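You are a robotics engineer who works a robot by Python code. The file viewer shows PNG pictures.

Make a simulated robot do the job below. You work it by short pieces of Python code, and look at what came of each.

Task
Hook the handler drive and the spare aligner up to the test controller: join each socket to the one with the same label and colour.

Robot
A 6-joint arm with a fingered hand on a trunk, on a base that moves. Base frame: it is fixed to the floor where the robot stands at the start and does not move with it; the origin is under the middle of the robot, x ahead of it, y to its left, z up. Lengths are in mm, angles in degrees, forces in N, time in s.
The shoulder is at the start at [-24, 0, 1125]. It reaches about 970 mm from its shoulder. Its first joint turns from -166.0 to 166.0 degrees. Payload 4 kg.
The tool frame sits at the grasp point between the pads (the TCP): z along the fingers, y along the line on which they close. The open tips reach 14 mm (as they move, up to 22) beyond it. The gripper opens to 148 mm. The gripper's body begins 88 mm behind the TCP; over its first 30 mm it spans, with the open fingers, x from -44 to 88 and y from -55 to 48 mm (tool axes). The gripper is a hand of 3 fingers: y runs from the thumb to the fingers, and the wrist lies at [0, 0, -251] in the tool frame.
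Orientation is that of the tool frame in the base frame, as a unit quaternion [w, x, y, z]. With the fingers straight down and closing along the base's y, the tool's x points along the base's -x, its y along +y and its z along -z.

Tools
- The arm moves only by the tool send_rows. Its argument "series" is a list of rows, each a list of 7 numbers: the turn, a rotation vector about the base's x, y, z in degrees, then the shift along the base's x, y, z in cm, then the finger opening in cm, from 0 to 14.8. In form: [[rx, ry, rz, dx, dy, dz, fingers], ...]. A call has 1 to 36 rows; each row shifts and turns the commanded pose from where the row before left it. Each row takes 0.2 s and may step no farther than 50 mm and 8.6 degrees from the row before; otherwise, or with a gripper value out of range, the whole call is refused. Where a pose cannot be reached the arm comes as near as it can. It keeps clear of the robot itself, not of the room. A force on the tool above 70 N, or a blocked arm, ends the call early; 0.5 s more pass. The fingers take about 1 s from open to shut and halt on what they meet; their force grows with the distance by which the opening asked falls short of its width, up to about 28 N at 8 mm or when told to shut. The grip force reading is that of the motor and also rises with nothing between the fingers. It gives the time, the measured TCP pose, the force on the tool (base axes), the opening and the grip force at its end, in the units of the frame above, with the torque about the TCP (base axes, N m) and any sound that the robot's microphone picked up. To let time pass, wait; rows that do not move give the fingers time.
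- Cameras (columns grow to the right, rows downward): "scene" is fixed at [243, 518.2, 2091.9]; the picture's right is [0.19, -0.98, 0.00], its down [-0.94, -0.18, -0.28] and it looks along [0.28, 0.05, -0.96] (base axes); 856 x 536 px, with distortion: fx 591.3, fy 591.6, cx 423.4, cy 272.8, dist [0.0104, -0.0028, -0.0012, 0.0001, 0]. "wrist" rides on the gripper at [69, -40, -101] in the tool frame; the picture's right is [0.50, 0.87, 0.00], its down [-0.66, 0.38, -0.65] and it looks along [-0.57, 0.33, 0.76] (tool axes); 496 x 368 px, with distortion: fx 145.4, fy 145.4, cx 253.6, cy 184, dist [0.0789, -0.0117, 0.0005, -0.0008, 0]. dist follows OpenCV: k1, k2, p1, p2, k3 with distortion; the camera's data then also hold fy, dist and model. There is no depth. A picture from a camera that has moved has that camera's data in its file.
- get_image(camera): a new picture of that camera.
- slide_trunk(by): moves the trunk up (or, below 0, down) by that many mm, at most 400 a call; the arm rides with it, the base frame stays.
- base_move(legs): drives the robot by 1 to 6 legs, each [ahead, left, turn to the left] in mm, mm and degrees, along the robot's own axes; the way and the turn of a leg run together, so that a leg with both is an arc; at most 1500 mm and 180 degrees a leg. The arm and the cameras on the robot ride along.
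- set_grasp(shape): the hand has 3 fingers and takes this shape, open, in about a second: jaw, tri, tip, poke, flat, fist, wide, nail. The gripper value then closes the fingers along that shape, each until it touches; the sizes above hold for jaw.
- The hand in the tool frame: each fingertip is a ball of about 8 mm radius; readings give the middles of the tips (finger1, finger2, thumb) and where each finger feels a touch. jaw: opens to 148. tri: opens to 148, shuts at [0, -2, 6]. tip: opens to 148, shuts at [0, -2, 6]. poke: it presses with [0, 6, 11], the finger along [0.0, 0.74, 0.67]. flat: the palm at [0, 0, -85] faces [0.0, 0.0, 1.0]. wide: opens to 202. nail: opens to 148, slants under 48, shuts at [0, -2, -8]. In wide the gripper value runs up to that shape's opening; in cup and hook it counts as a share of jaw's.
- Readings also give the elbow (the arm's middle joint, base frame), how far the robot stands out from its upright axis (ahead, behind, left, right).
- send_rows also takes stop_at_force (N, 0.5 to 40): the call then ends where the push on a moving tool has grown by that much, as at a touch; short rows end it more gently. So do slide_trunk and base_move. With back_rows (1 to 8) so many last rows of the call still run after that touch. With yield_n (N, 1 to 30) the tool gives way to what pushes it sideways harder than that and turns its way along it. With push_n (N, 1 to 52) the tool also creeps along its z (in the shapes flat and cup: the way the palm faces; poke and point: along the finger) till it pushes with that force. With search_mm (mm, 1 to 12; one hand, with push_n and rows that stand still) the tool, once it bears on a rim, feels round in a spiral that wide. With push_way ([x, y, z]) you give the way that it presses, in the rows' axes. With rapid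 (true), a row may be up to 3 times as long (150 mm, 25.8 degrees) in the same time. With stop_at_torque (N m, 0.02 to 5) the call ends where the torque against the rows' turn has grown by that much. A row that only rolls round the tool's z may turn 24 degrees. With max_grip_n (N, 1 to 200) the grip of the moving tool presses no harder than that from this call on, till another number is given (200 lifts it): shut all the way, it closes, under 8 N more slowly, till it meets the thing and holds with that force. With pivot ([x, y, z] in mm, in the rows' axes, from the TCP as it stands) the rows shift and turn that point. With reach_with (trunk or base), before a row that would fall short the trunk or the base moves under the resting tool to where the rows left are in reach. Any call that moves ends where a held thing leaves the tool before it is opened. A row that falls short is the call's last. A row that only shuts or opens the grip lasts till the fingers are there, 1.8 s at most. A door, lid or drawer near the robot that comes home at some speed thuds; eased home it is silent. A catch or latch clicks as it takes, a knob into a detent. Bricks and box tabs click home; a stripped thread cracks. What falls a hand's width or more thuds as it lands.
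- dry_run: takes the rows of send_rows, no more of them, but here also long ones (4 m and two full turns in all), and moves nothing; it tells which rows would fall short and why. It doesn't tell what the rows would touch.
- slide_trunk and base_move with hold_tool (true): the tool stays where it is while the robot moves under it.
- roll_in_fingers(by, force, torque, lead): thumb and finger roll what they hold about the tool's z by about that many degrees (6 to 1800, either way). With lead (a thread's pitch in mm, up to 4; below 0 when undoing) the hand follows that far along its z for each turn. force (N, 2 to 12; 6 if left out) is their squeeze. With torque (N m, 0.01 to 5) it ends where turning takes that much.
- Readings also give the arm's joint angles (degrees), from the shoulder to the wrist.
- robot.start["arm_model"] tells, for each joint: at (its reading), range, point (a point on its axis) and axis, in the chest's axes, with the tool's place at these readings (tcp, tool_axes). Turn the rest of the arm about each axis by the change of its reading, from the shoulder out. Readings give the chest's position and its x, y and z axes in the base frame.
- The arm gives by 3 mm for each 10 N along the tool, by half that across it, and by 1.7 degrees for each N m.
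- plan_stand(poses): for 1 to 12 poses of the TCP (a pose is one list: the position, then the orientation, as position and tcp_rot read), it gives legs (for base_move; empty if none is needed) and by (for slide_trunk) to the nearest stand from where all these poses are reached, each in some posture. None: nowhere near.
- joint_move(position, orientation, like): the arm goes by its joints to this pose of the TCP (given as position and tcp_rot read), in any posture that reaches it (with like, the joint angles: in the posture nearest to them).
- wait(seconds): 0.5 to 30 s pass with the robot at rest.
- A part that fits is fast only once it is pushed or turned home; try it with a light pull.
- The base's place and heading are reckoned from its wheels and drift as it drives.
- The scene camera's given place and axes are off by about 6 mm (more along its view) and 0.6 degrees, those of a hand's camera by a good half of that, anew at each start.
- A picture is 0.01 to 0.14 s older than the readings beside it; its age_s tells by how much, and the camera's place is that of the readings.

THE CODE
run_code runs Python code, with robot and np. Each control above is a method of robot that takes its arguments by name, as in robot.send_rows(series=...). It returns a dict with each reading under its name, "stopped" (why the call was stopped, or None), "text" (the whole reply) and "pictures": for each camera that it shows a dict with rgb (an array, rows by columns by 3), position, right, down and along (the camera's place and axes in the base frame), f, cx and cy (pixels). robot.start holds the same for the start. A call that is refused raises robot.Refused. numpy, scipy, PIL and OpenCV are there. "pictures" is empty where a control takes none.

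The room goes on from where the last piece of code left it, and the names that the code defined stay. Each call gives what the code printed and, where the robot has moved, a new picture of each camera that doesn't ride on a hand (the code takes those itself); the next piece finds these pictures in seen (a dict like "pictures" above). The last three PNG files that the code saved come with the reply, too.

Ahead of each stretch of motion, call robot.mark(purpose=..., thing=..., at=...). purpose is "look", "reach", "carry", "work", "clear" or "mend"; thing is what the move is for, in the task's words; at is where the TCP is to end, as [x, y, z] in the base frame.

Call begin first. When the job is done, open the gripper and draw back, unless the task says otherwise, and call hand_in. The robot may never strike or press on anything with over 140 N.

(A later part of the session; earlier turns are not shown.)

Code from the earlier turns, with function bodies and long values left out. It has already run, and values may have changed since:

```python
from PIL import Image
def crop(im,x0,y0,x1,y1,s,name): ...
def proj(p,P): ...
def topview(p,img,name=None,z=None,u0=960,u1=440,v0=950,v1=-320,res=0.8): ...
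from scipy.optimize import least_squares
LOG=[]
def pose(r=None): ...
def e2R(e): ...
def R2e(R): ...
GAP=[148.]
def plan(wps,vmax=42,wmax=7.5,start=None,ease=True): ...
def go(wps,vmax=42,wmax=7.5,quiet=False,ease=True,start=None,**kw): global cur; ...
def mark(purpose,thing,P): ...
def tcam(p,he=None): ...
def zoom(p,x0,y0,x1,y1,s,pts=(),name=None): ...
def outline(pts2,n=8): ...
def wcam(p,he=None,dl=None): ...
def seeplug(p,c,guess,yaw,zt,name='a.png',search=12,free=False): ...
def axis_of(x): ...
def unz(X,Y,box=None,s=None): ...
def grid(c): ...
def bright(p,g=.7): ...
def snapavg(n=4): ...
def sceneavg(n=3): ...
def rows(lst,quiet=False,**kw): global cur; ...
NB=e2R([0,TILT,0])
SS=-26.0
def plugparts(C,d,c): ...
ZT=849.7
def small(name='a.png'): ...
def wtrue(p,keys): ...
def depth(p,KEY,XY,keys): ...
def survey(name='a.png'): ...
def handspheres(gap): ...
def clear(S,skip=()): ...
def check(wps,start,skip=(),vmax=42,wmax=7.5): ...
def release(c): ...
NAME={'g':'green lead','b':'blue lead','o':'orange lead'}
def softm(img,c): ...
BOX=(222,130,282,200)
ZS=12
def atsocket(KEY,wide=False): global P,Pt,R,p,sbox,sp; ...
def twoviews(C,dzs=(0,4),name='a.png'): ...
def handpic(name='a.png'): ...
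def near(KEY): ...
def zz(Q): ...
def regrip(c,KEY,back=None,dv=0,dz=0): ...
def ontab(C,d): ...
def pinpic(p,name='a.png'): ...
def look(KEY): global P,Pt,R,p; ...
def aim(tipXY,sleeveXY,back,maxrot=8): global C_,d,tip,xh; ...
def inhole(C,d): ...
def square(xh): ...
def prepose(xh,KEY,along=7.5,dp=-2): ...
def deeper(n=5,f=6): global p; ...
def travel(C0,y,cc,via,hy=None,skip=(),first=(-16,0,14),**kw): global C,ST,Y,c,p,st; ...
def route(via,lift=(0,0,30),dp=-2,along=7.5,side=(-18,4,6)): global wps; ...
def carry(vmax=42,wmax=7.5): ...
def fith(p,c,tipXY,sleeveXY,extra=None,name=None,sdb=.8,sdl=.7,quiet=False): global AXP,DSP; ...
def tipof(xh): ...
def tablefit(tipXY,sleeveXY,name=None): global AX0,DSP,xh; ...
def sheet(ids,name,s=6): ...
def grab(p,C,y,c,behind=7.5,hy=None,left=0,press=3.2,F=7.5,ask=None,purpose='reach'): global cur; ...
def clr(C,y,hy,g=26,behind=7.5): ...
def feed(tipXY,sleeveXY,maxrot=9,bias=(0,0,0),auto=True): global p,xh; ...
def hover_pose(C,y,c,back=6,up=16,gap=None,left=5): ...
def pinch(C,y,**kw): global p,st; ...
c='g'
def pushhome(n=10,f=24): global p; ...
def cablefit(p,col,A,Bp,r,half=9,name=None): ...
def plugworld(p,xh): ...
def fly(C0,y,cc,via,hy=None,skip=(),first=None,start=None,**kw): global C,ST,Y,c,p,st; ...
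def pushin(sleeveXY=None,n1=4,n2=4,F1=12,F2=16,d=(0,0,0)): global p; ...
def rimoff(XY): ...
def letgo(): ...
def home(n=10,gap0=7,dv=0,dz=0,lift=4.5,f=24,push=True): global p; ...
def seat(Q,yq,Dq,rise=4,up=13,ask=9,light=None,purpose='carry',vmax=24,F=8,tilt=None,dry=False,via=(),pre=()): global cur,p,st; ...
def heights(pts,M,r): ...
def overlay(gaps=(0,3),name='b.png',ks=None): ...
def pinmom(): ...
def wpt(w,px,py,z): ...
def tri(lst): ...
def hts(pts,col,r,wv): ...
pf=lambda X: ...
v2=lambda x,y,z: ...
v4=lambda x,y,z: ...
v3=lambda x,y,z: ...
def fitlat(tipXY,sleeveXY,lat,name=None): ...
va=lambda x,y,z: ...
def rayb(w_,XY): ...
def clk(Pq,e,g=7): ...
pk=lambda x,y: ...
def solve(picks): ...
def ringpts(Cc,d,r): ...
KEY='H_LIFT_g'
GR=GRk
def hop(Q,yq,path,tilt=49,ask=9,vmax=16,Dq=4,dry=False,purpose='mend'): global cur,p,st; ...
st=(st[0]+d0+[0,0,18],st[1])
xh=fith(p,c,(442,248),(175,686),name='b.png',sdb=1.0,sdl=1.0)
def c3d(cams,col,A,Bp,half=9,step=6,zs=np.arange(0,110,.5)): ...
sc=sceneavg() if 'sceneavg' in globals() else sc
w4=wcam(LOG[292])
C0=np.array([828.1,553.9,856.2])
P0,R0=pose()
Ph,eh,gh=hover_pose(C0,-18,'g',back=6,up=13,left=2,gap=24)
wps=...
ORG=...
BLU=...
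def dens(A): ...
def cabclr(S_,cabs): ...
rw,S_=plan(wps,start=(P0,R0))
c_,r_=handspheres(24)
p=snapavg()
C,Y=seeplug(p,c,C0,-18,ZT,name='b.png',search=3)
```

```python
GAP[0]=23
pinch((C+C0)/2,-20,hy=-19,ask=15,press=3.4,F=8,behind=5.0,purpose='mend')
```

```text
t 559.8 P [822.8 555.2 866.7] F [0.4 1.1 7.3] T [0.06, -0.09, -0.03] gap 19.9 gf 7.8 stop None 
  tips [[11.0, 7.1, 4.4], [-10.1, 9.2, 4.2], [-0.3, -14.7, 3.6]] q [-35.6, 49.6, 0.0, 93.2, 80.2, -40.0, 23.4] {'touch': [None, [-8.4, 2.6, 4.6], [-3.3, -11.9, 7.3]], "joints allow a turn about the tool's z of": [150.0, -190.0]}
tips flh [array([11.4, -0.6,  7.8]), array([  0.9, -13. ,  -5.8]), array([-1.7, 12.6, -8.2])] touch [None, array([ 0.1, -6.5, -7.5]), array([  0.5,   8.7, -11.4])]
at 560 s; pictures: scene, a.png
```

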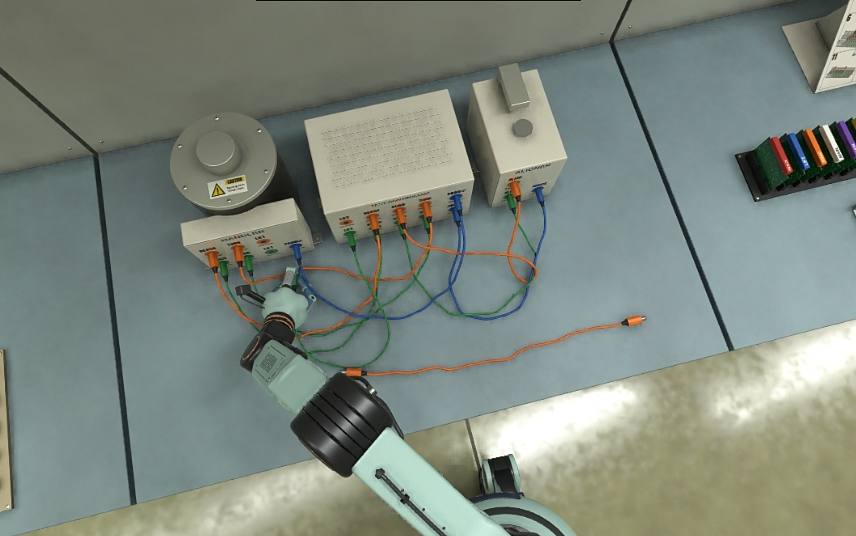

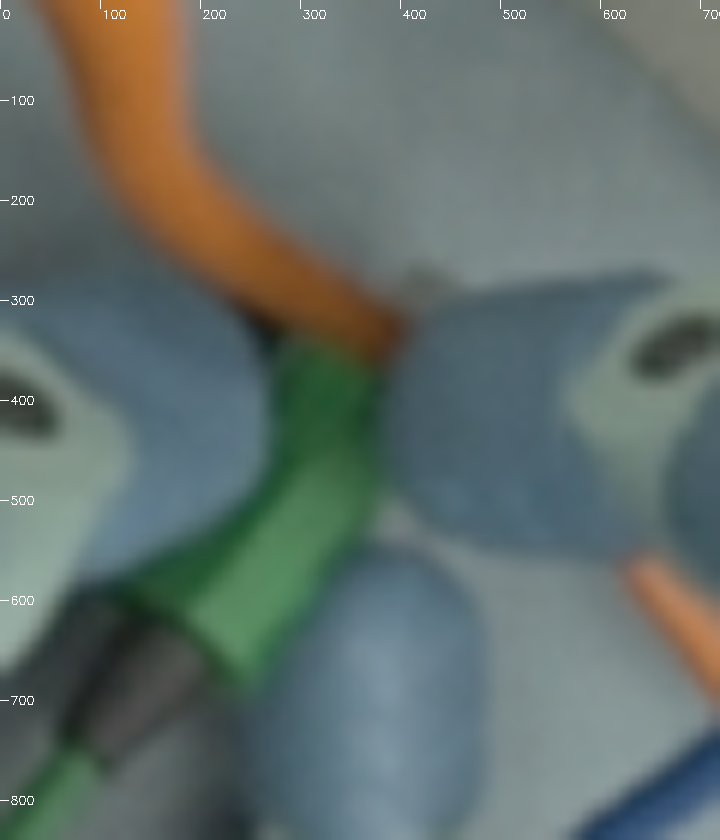

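```python
p=snapavg();crop(bright(p,.7)['rgb'],130,40,380,290,4,'w.png')
sc=sceneavg();topview(sc,sc['rgb'],'t.png',z=ZT+8,u0=900,u1=740,v0=680,v1=440,res=.22)
print(tablefit((428,287),(85,755),name='b.png'));print(plugworld(p,xh))
```

```text
centre [  3.2  -0.4 -11. ] yaw,pitch [3.5 3.3] dSP 1.2 nose [26.9  1.1 -9.6] axis at pinch [ -0.5 -11.2] from rear 12.1 res [-0.3  0.2  0.2 -0.2 -0.  -0.3  0.3  0.2  1.   0.3  0.2]
[  3.2  -0.4 -11.7   3.5   3.3]
(array([825. , 554.3, 855.6]), array([ 1. , -0.3,  0. ]))
at 560 s; pictures: w.png, t.png, b.png
```

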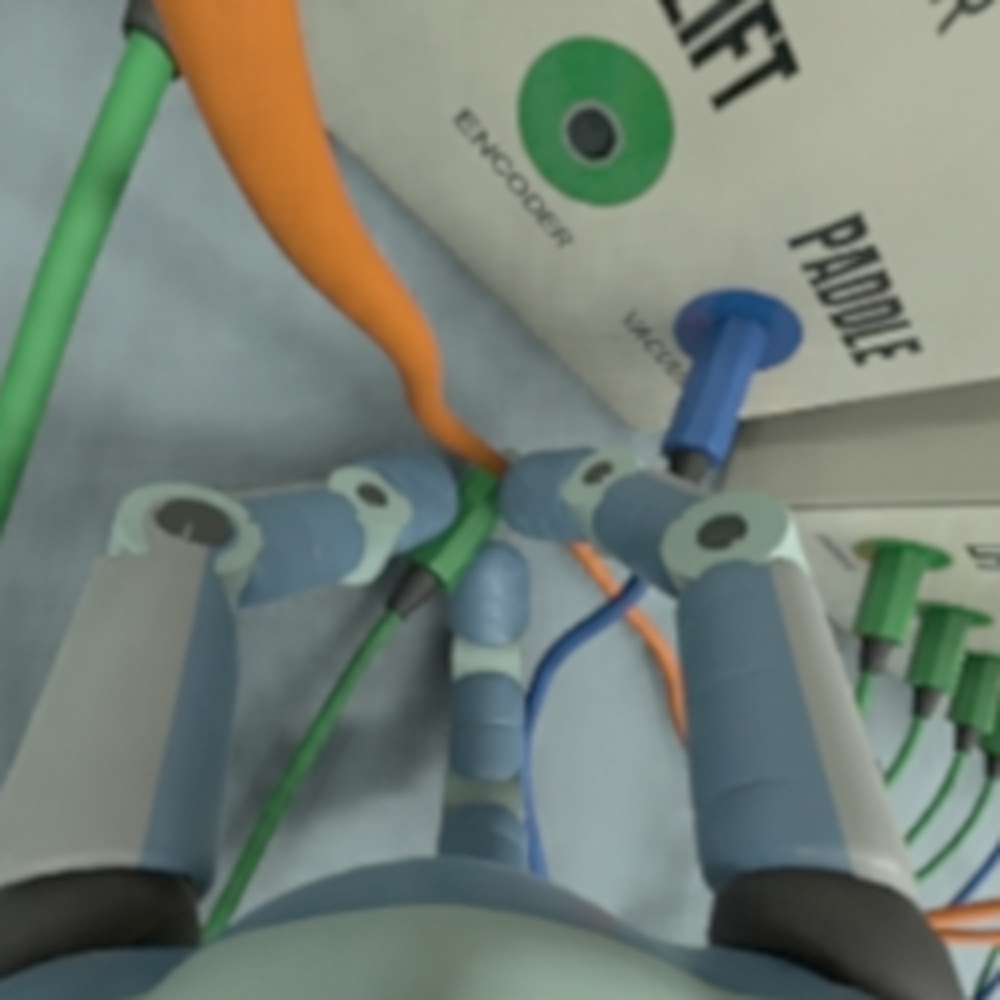

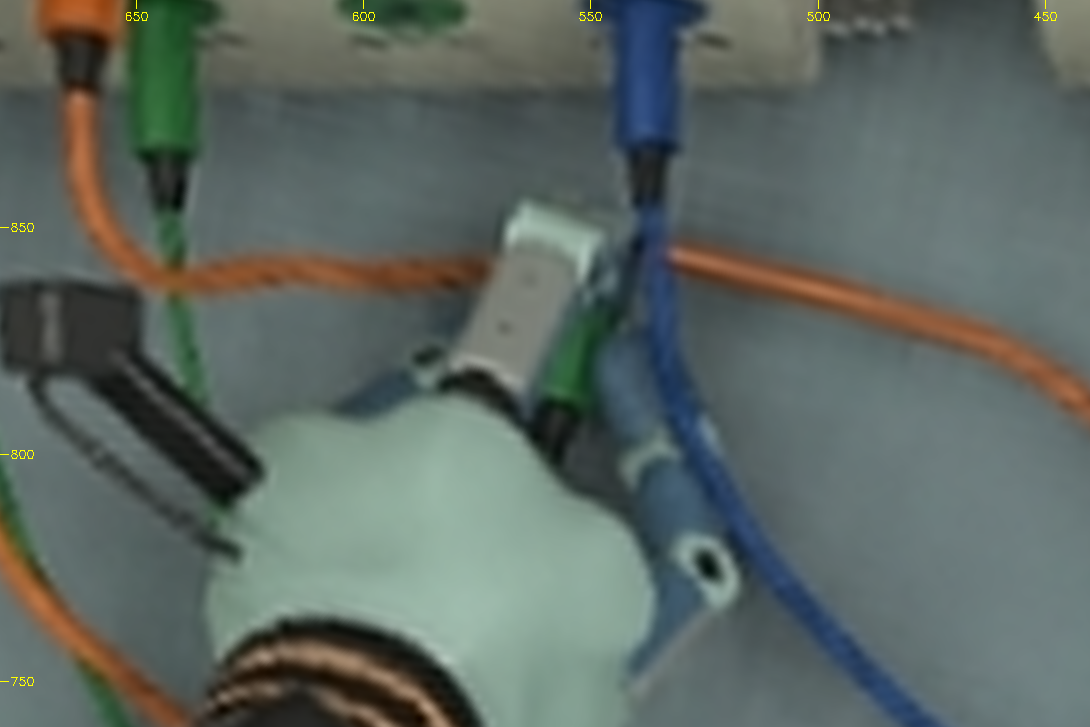

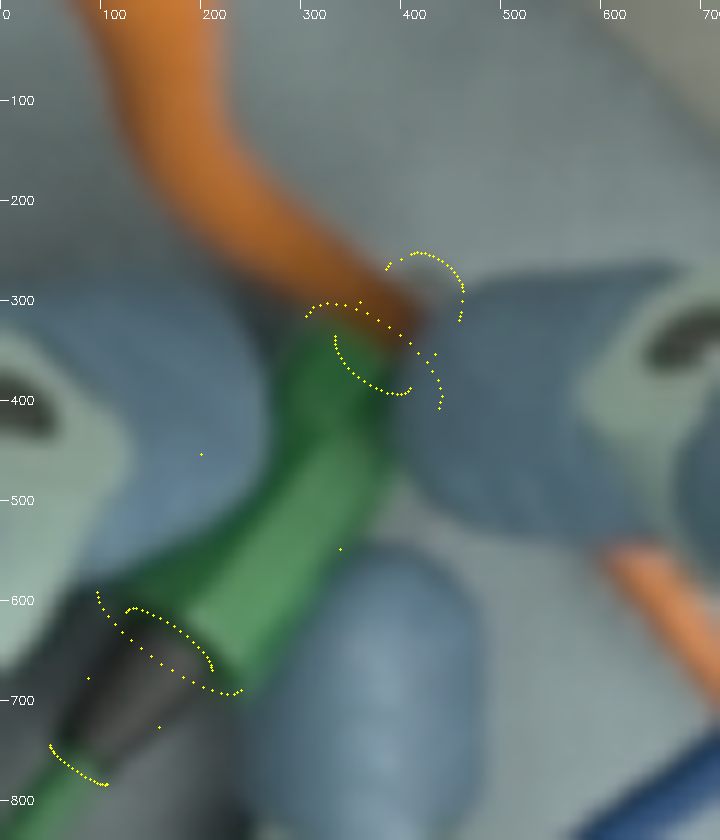

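```python
print(st[0],R2e(st[1]))
PATH=[(808,560.5,867.5,-19,49),(778,569,869.5,-15,49),(750,569,881,6,49),(723,562,886,34,49),(703.5,551.5,884.5,53,49)]
hop((702.3,552),58,PATH,vmax=18,Dq=10,dry=True)
REO=np.array([[790,680,55],[760,652,30],[735,630,18],[712,605,11],[703,588,8],[701,565,7],[702.5,550,7],[700.5,510,3.5],[705,480,3],[716,455,3]])+[0,0,ZT]
TUG=np.array([[800,628,25],[760,617,12],[737,605,7],[722,586,3],[713,571,2],[702,552,2],[693,527,2],[694,505,2]])+[0,0,ZT]
GAP[0]=9
rw,S_=plan([(np.array(v[:3],float),(v[3],v[4],GR),9) for v in PATH]+[(np.array([700.5,549,872.]),(55,49,4.5),9,.4)],18,8.2,start=(st[0]+[0,0,2.5],st[1]),ease=False);GAP[0]=15
cabclr(S_,[BLU,REO,TUG])
```

```text
[822.7 555.1 864.6] [-19.   49.    4.5]
[701.7 550.3 872.1] [54.1 49.   4.5] 20 (np.float64(16.0), np.float64(0.0), np.float64(34.0), array([-14.,  37., 121., -54., -38.,  80.])) {'panel': 46, 'table': -1, 'plugs': 4}
[[823. 555. 867. -19.  49.   4.   9.]
 [808. 560. 867. -19.  49.   4.   9.]
 [793. 566. 868. -18.  49.   4.   9.]
 [779. 569. 869. -15.  49.   4.   9.]
 [768. 569. 873. -10.  49.   4.   9.]
 [759. 569. 877.  -2.  49.   4.   9.]
 [750. 569. 881.   6.  49.   4.   9.]
 [743. 568. 883.  13.  49.   4.   9.]
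 [736. 567. 884.  20.  49.   4.   9.]
 [730. 565. 886.  27.  49.   4.   9.]
 [723. 562. 886.  34.  49.   4.   9.]
 [715. 558. 886.  42.  49.   4.   9.]
 [707. 554. 885.  50.  49.   4.   9.]
 [703. 551. 884.  53.  49.   4.   9.]
 [702. 550. 878.  54.  49.   4.   9.]]
[823, 555, 867, -19, 49, 4, 9] [(-7, 9, [774, 525, 20]), (37, 16, [752, 645, 26]), (6, 15, [793, 626, 23])]
[808, 560, 867, -19, 49, 4, 9] [(3, 8, [776, 526, 21]), (26, 16, [747, 641, 24]), (-1, 15, [782, 623, 19])]
[793, 566, 868, -18, 49, 4, 9] [(12, 7, [778, 527, 22]), (17, 15, [746, 640, 23]), (-1, 15, [769, 619, 15])]
[779, 569, 869, -15, 49, 4, 9] [(18, 7, [774, 525, 20]), (6, 15, [739, 633, 20]), (1, 14, [758, 616, 12])]
[768, 569, 872, -10, 49, 4, 9] [(21, 7, [770, 522, 19]), (4, 15, [729, 624, 16]), (4, 14, [747, 610, 9])]
[759, 569, 877, -3, 49, 4, 9] [(22, 7, [767, 519, 18]), (9, 15, [721, 615, 14]), (8, 13, [744, 609, 8])]
[751, 569, 881, 5, 49, 4, 9] [(24, 7, [764, 517, 18]), (12, 14, [716, 609, 12]), (9, 13, [732, 599, 6])]
[743, 568, 883, 12, 49, 4, 9] [(26, 7, [761, 514, 17]), (13, 14, [709, 600, 10]), (11, 13, [727, 593, 4])]
[737, 567, 884, 19, 49, 4, 9] [(27, 7, [758, 512, 16]), (12, 13, [707, 595, 9]), (15, 13, [721, 585, 3])]
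[730, 565, 885, 26, 49, 4, 9] [(28, 8, [746, 500, 14]), (11, 13, [703, 584, 8]), (15, 12, [719, 581, 3])]
[724, 562, 886, 33, 49, 4, 9] [(26, 9, [741, 495, 13]), (11, 13, [702, 578, 8]), (15, 12, [716, 576, 2])]
[716, 559, 886, 41, 49, 4, 9] [(25, 9, [741, 495, 13]), (11, 12, [701, 570, 7]), (15, 12, [711, 567, 2])]
[708, 554, 885, 49, 49, 4, 9] [(24, 9, [741, 495, 13]), (9, 12, [701, 562, 7]), (15, 12, [706, 559, 2])]
[703, 551, 884, 53, 49, 4, 9] [(24, 9, [741, 495, 13]), (9, 6, [702, 548, 7]), (14, 6, [701, 550, 2])]
[701, 550, 880, 54, 49, 4, 9] [(22, 9, [741, 495, 13]), (4, 6, [702, 546, 7]), (9, 6, [701, 548, 2])]
[700, 549, 872, 55, 49, 4, 9] [(19, 9, [741, 495, 13]), (-3, 6, [702, 546, 7]), (2, 6, [700, 546, 2])]
at 560 s; pictures: none, as the robot has not moved
```

```python
PATH=[(808,559.5,867.5,-19,49),(778,564.5,870,-14,49),(750,565,881,7,49),(723,560,886,34,49),(703.5,551.5,884.5,52,49)]
hop((702.3,552),58,PATH,vmax=18,Dq=10)
wc=wcam(p);topview(wc,bright(p,.75)['rgb'],'t.png',z=ZT+7,u0=770,u1=630,v0=630,v1=470,res=.18)
```

```text
[701.7 550.3 872.1] [54.1 49.   4.5] 19 (np.float64(16.0), np.float64(0.0), np.float64(34.0), array([-14.,  37., 121., -54., -38.,  80.])) {'panel': 46, 'table': -1, 'plugs': 4}
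t 564.7 P [700.5 549.9 870.9] F [ 0.4 -0.5  1.3] T [0.0, -0.01, 0.02] gap 15.0 gf 0.0 stop None 
  tips [[13.5, 7.2, 5.7], [-13.3, 10.0, 6.3], [0.4, -16.2, 5.4]] q [-14.4, 38.1, 0.0, 120.6, -53.5, -38.7, 79.0] {'touch': [None, [-9.5, 3.1, 6.6], None], "joints allow a turn about the tool's z of": [90.0, -250.0]}
tips flh [array([13.8,  0.5,  8.8]), array([  1.1, -15.3,  -9. ]), array([-0.4, 14.2, -9.4])] touch [None, array([ 1.3, -7.4, -9.3]), None]
at 565 s; pictures: scene, a.png, t.png
```

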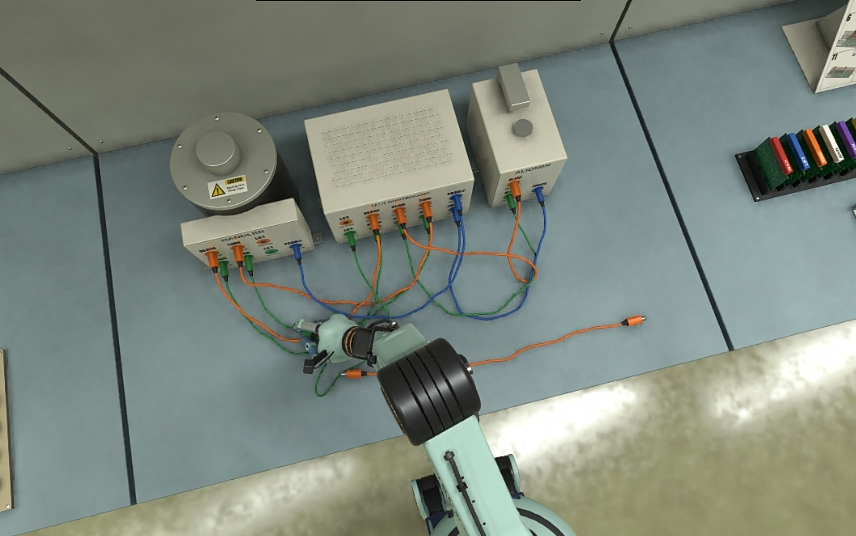

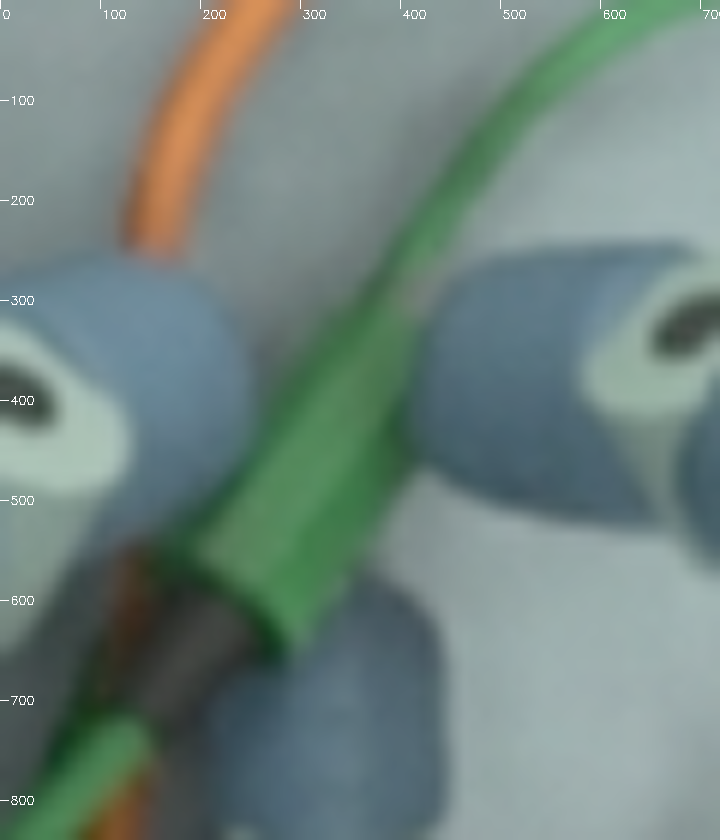

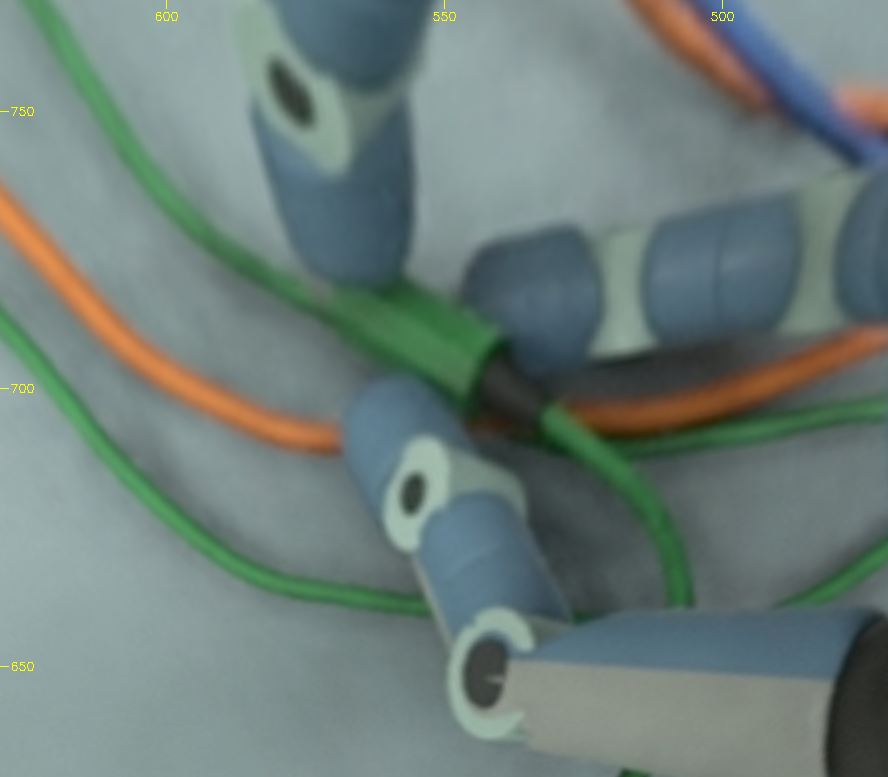

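```python
fitlat((417,296),(130,726),-.5)
AX0=np.array([-1,-8.]);x=fith(p,c,(417,296),(130,726),name='b.png',sdb=1.5,sdl=1.);print(plugworld(p,x)[0]-[0,0,ZT])
sc=survey('s.png')
p=snapavg();crop(bright(p,.75)['rgb'],100,0,450,300,3,'w.png')
```

```text
-8 axis at pinch [ 0.2 -8.5] from rear 10.7 yaw,pitch [-1.4 -8. ] dSP -0.3 centre height 12.7 world pitch -11.9
-10 axis at pinch [ -0.6 -10. ] from rear 10.0 yaw,pitch [-0.8 -7.1] dSP -0.2 centre height 11.1 world pitch -10.9
-12 axis at pinch [ -1.3 -11.5] from rear 9.3 yaw,pitch [-0.3 -6.1] dSP -0.2 centre height 9.5 world pitch -10.0
centre [ 4.6  0.  -9.4] yaw,pitch [-1.5 -8.1] dSP -0.1 nose [ 28.1  -0.6 -12.8] axis at pinch [ 0.1 -8.8] from rear 10.7 res [ 0.1  0.   0.1  0.1  0.7 -0.6 -0.1 -0.6 -0.1]
[703.7 553.2  12.3]
at 566 s; pictures: b.png, s.png, w.png
```

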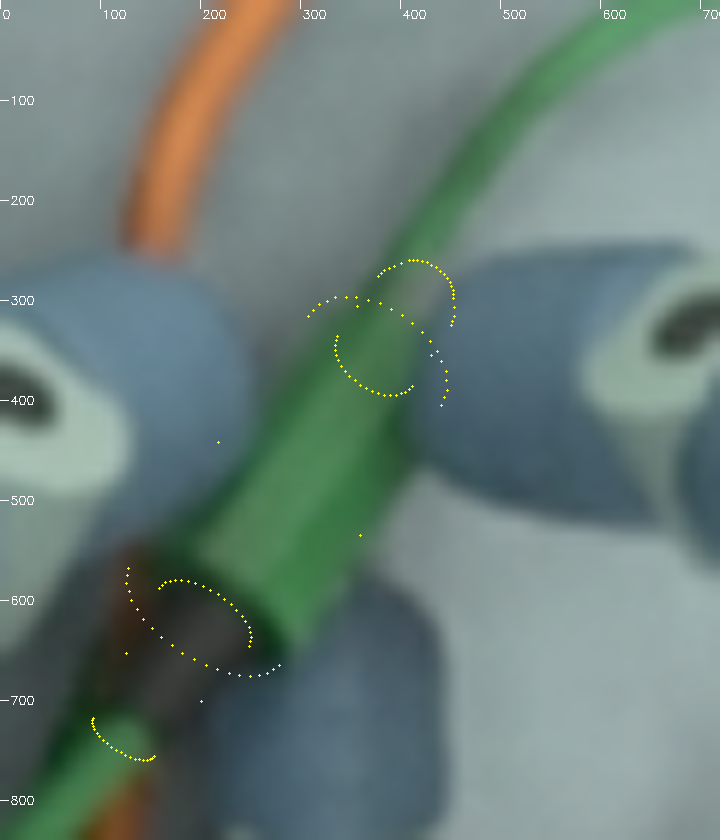

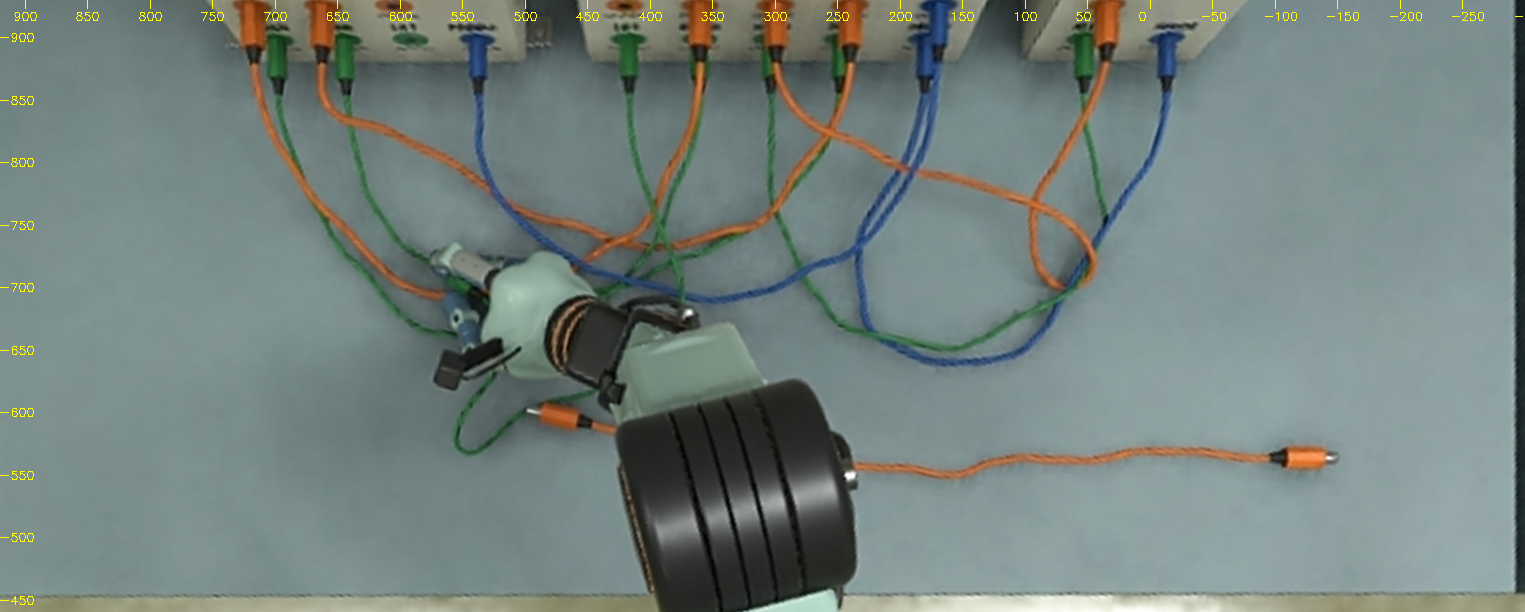

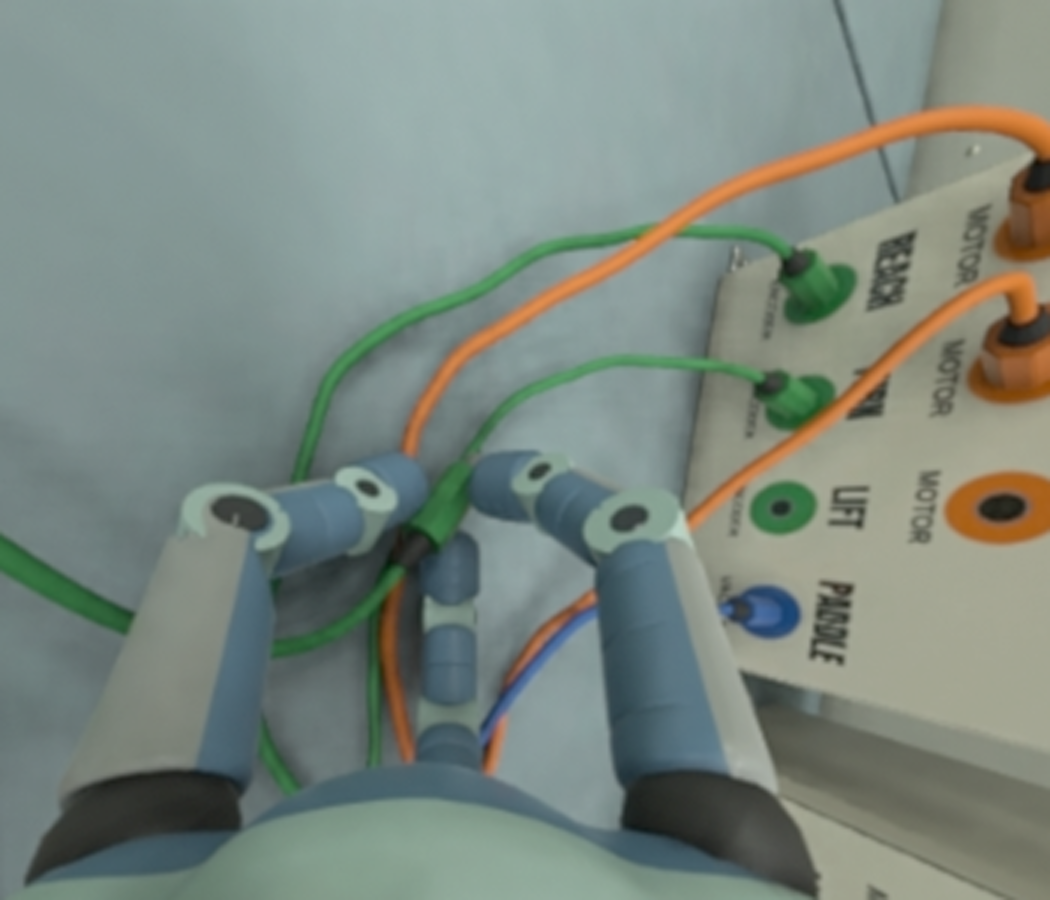

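```python
y=np.radians(54.1);f_=np.array([np.cos(y),np.sin(y),0]);l_=np.array([-np.sin(y),np.cos(y),0]);z_=np.array([0,0,1.])
L=[(2*l_-1*f_-.3*z_,21),(-.7*f_-2.7*z_,21),(-.9*l_-1.1*z_,18),(-.9*l_-1.1*z_,15),([0,0,0],15)]
d0=sum(np.array(a[0],float) for a in L);mark('mend',NAME[c],st[0]+d0)
rows(L,max_grip_n=6);st=(st[0]+d0,st[1]);p=handpic()
wc=wcam(p);topview(wc,bright(p,.75)['rgb'],'t.png',z=ZT+4,u0=770,u1=630,v0=630,v1=470,res=.18)
```

```text
t 567.7 P [701.6 548.5 866.9] F [-1.2 -0.2  4.9] T [-0.04, 0.01, -0.01] gap 18.4 gf 5.6 stop None 
  tips [[13.1, 6.2, 5.6], [-10.3, 7.1, 4.1], [0.5, -13.9, 3.7]] q [-14.2, 38.8, 0.0, 120.7, -52.9, -39.2, 78.1] {'touch': [[7.6, 6.1, 5.7], [-11.1, 4.0, 6.6], [-3.0, -11.6, 8.0]], "joints allow a turn about the tool's z of": [90.0, -250.0]}
tips flh [array([13.2,  1.2,  8.2]), array([  0. , -11.3,  -6.8]), array([-1. , 12.3, -7.4])] touch [array([10.3, -1.5,  4.3]), array([  0.7,  -9. , -10.1]), array([  1.3,   8.5, -11.5])]
at 568 s; pictures: scene, a.png, t.png
```

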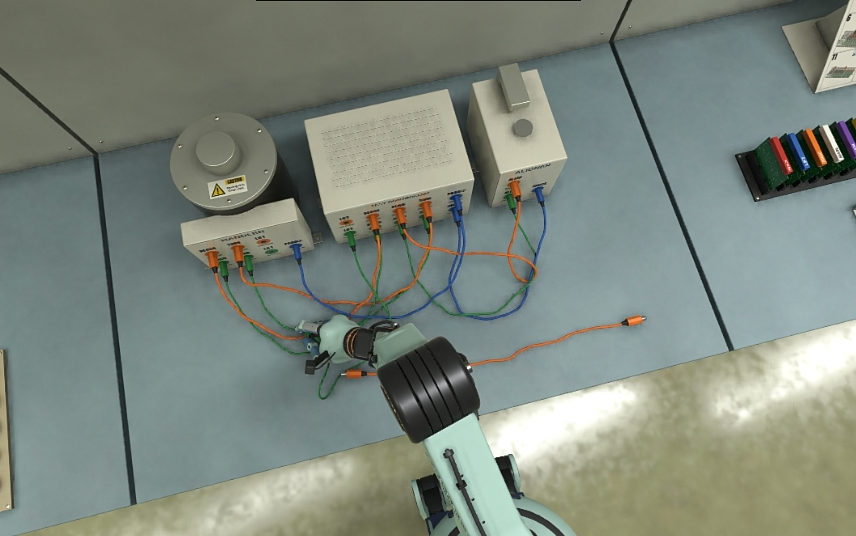

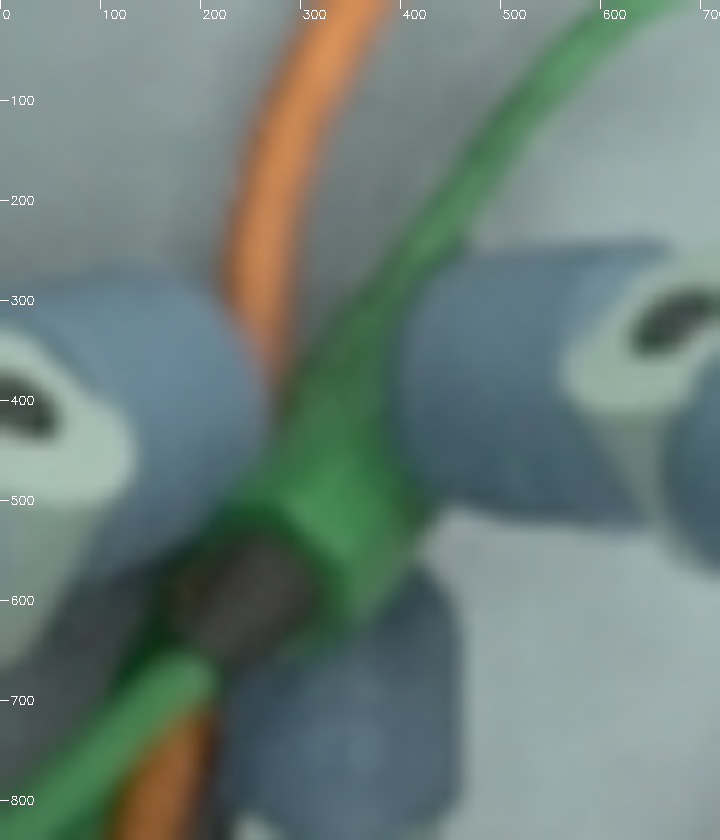

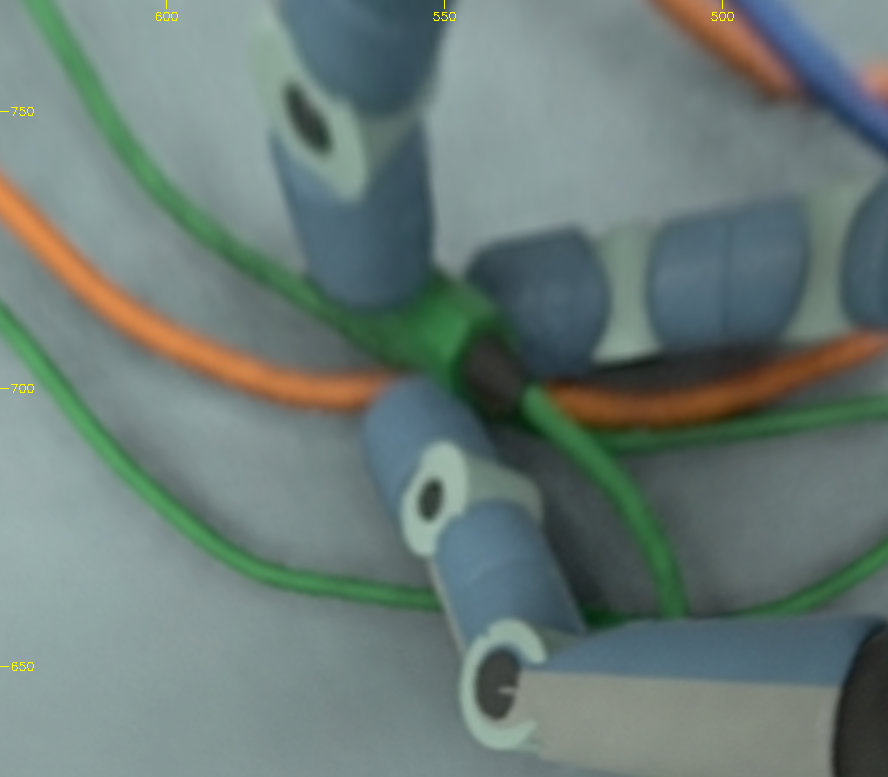

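```python
p=snapavg();t=tcam(p);print(SS)
def fit2(rearXY,sleeveXY,lat,yawp=0):
    a=unz(*rearXY);b=unz(*sleeveXY)
    def f(x):
        C,d=axis_of(x);dn=NB@d;ax=x[:3]+dn*(.3-x[0])/dn[0]
        return np.r_[(proj(t,C-15*d)[0]-a)/.4,(proj(t,C+d*SS)[0]-b)/.4,(ax[1]-lat)/.5,(x[3]-yawp)/8]
    s=least_squares(f,np.array([6,-1,-8,0,-20.]));x=s.x;C,d=axis_of(x);dn=NB@d
    print(x.round(1),'axis at pinch',(x[:3]+dn*(.3-x[0])/dn[0]).round(1),'from rear',(15-(x[:3]-[-.5,0,-7.3])@dn).round(1),s.fun.round(1),plugworld(p,x)[0][2]-ZT);return x
ims=[]
for lat in (1,-.5,-2):
    x=fit2((262,572),(188,668),lat);C_,d_=axis_of(x)
    ims.append(zoom(bright(p),228,145,272,195,11,np.vstack([outline(proj(t,q),2) for q in plugparts(C_,d_,c)])))
Image.fromarray(np.hstack(ims)).save('b.png')
sc=sceneavg();topview(sc,sc['rgb'],'t.png',z=ZT+10,u0=760,u1=640,v0=620,v1=480,res=.15)
```

```text
-26.0
[  8.3  -0.   -5.5  -7.1 -11.2] axis at pinch [ 0.3  1.  -3.9] from rear 6.8 [-0.  -0.3  0.   0.3 -0.1 -0.9] 11.404559689704001
[ 9.8 -1.5 -7.8 -5.9 -9.3] axis at pinch [ 0.3 -0.5 -6.2] from rear 4.6 [-0.  -0.3  0.   0.3 -0.  -0.7] 8.978505781891158
[11.3 -2.9 -9.9 -4.7 -7.3] axis at pinch [ 0.3 -2.  -8.4] from rear 2.7 [-0.  -0.2 -0.   0.2 -0.  -0.6] 6.673485725136857
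at 568 s; pictures: b.png, t.png
```

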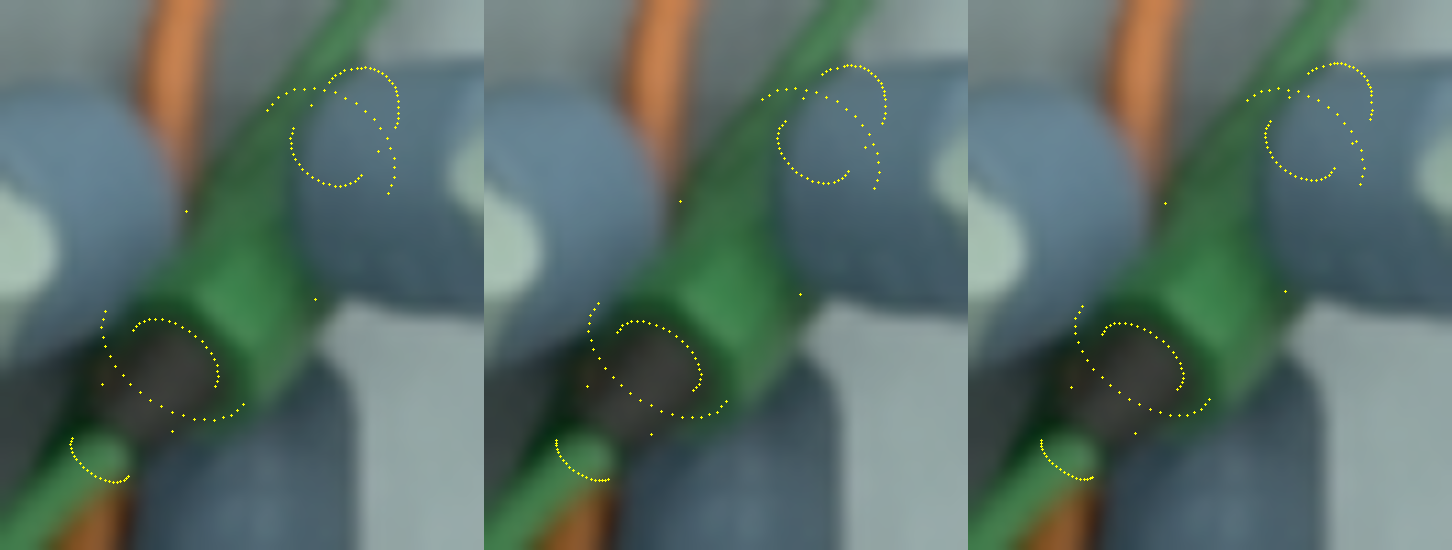

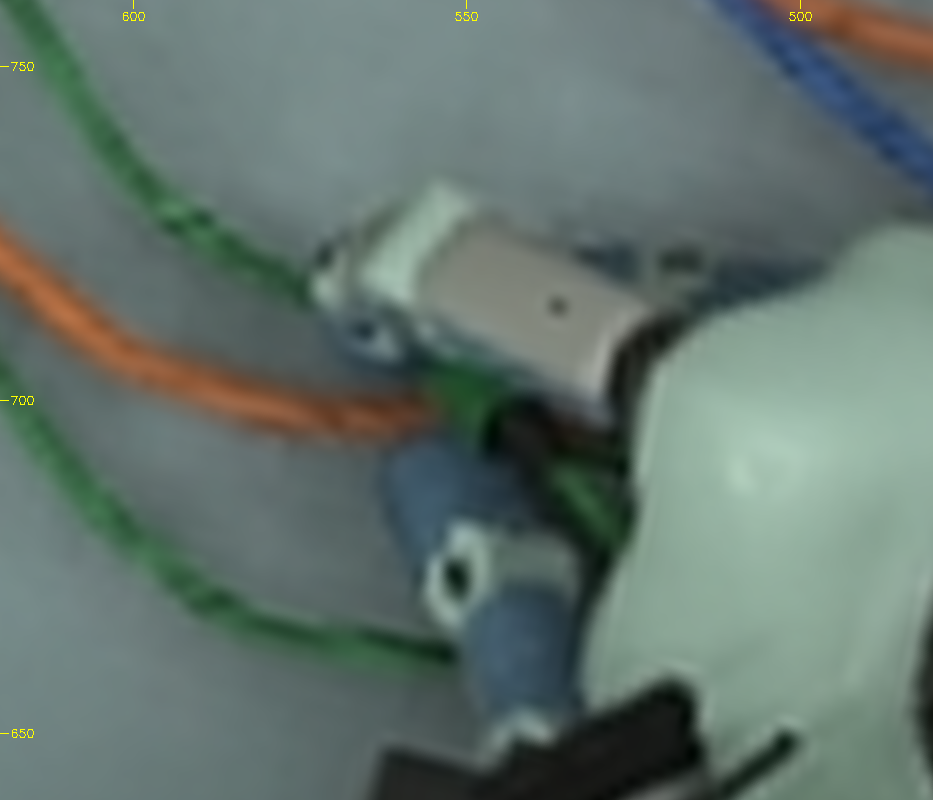

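```python
ims=[];th=np.linspace(0,2*np.pi,36)
def rings(x):
    C_,d_=axis_of(np.array(x,float));a=np.cross(d_,[1,0,0]);a/=np.linalg.norm(a);b=np.cross(d_,a)
    return np.vstack([proj(t,C_+s*d_+r*(np.cos(th)[:,None]*a+np.sin(th)[:,None]*b)) for s,r in((-15,6.8),(15,6.8),(-26,2.7))])
for lat in (1,2.5,4):
    x=fit2((258,580),(188,668),lat)
    ims.append(zoom(bright(p,.5),228,145,272,195,11,rings(x)))
Image.fromarray(np.hstack(ims)).save('b.png')
g=p['rgb'].astype(float);G=np.clip((g[...,1]-g[...,0]*.5-g[...,2]*.5)/(g.sum(2)+15)*900,0,255).astype(np.uint8)
q=dict(p);q['rgb']=np.dstack([G]*3)
Image.fromarray(grid(np.hstack([zoom(q,*BOX,ZS),zoom(bright(p,.45),*BOX,ZS)]))).save('w.png')
```

```text
[  6.5  -0.2  -5.6 -10.9 -16.3] axis at pinch [ 0.3  1.  -3.8] from rear 8.8 [-0.1 -0.5  0.   0.4 -0.1 -1.4] 11.432028735235235
[  4.7   1.5  -3.  -11.9 -17.9] axis at pinch [ 0.3  2.5 -1.5] from rear 11.8 [-0.1 -0.5  0.1  0.4 -0.1 -1.5] 14.286883764586833
[  2.8   3.4  -0.2 -13.1 -19.6] axis at pinch [0.3 4.  0.7] from rear 15.0 [-0.1 -0.6  0.1  0.5 -0.1 -1.6] 17.290714452671068
at 568 s; pictures: b.png, w.png
```

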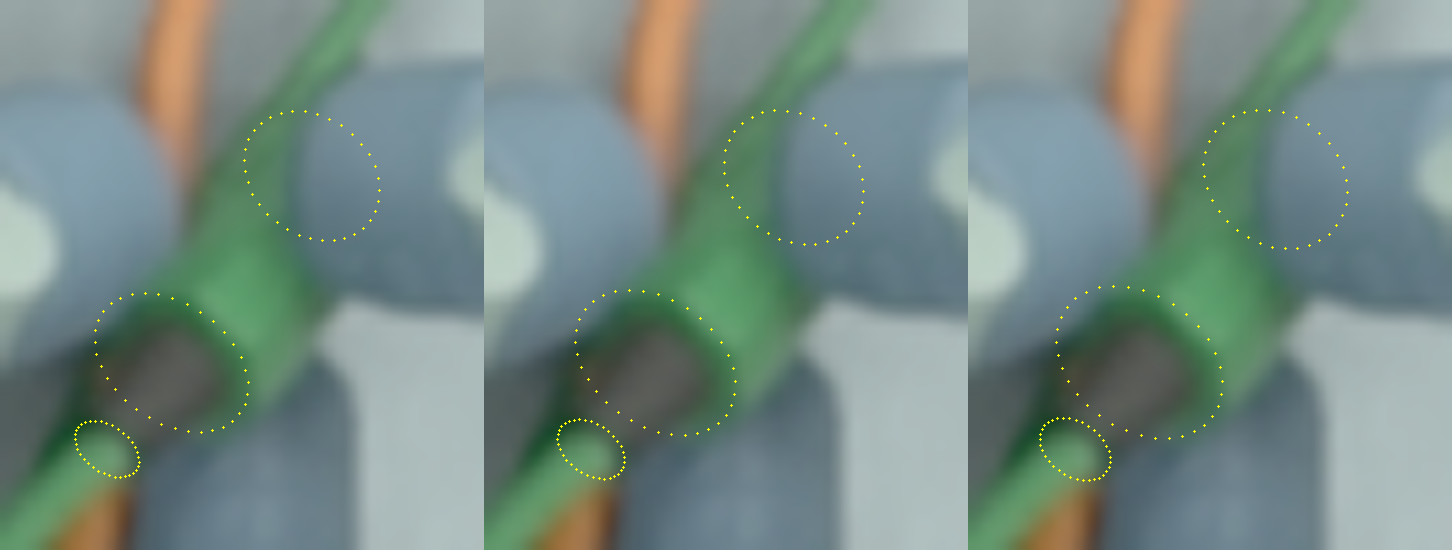

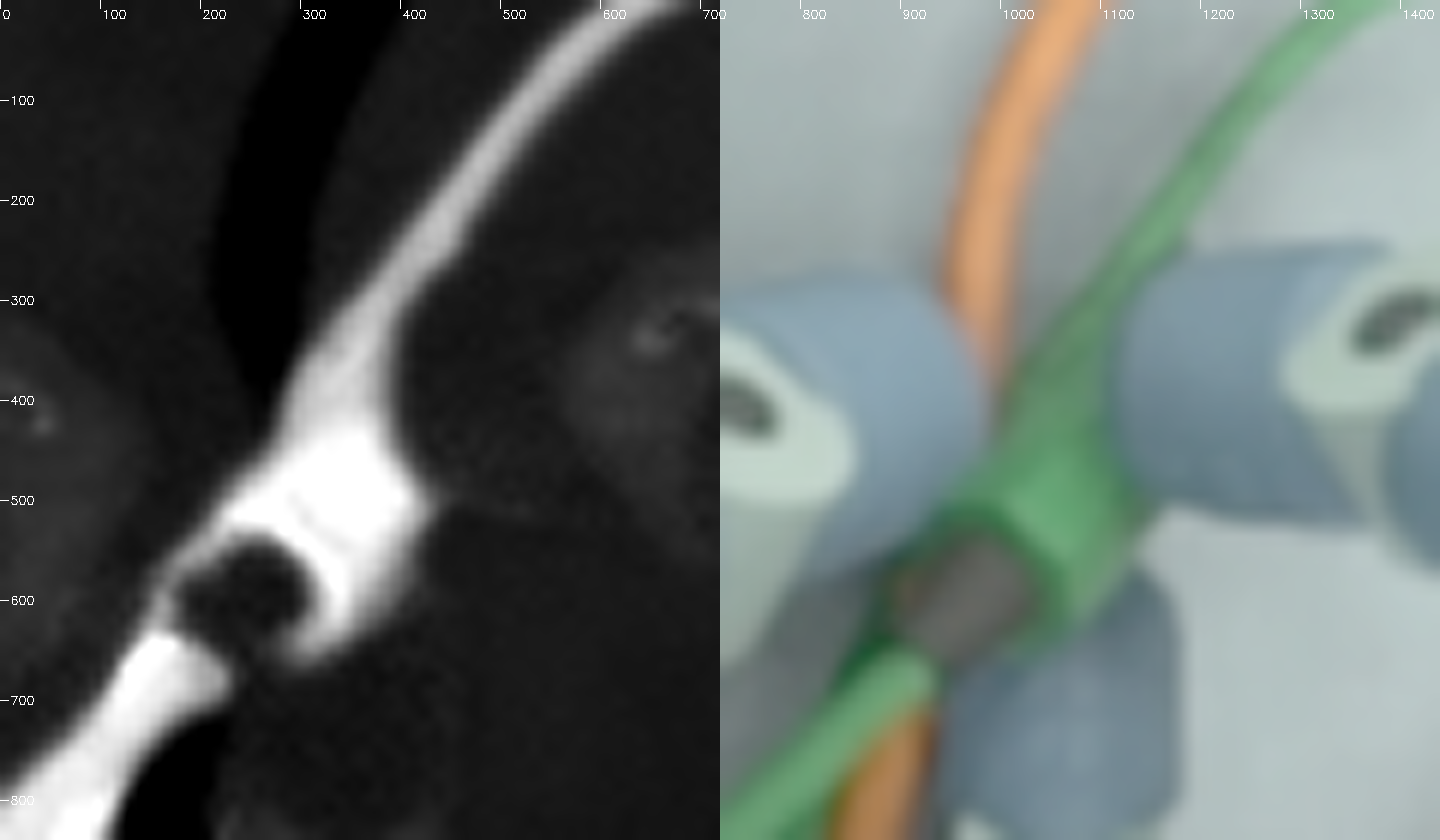

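```python
L=[(.8*z_+.6*l_,20.5),(3.2*z_+.6*l_,20.5),(1.0*z_,20.5),([0,0,0],17),([0,0,0],17)]
d0=sum(np.array(a[0],float) for a in L);mark('mend',NAME[c],st[0]+d0)
rows(L,max_grip_n=6);st=(st[0]+d0,st[1]);p=snapavg();Image.fromarray(grid(zoom(bright(p,.55),*BOX,ZS))).save('a.png')
wc=wcam(p);topview(wc,bright(p,.75)['rgb'],'t.png',z=ZT+7,u0=770,u1=630,v0=630,v1=470,res=.18)
```

```text
t 569.6 P [699.4 550.  871.3] F [ 0.7  0.1 -0.5] T [0.07, 0.0, -0.05] gap 18.4 gf 6.0 stop None 
  tips [[12.2, 5.9, 2.7], [-13.4, 6.6, 4.8], [0.5, -13.9, 3.7]] q [-14.5, 38.1, 0.0, 121.1, -52.9, -38.9, 78.5] {'mean force': [-0.08, -0.34, -0.09], 'touch': [[6.0, 5.7, 7.5], [-6.6, 4.2, 5.9], [-2.4, -7.7, 2.2]], "joints allow a turn about the tool's z of": [90.0, -250.0]}
tips flh [array([10.3,  1. ,  9.2]), array([ -1.2, -12.4,  -9.5]), array([-1. , 12.3, -7.4])] touch [array([10.8, -1.9,  1.9]), array([ 2.5, -6.9, -6.4]), array([-1.8,  5.5, -6.1])]
at 570 s; pictures: scene, a.png, t.png
```

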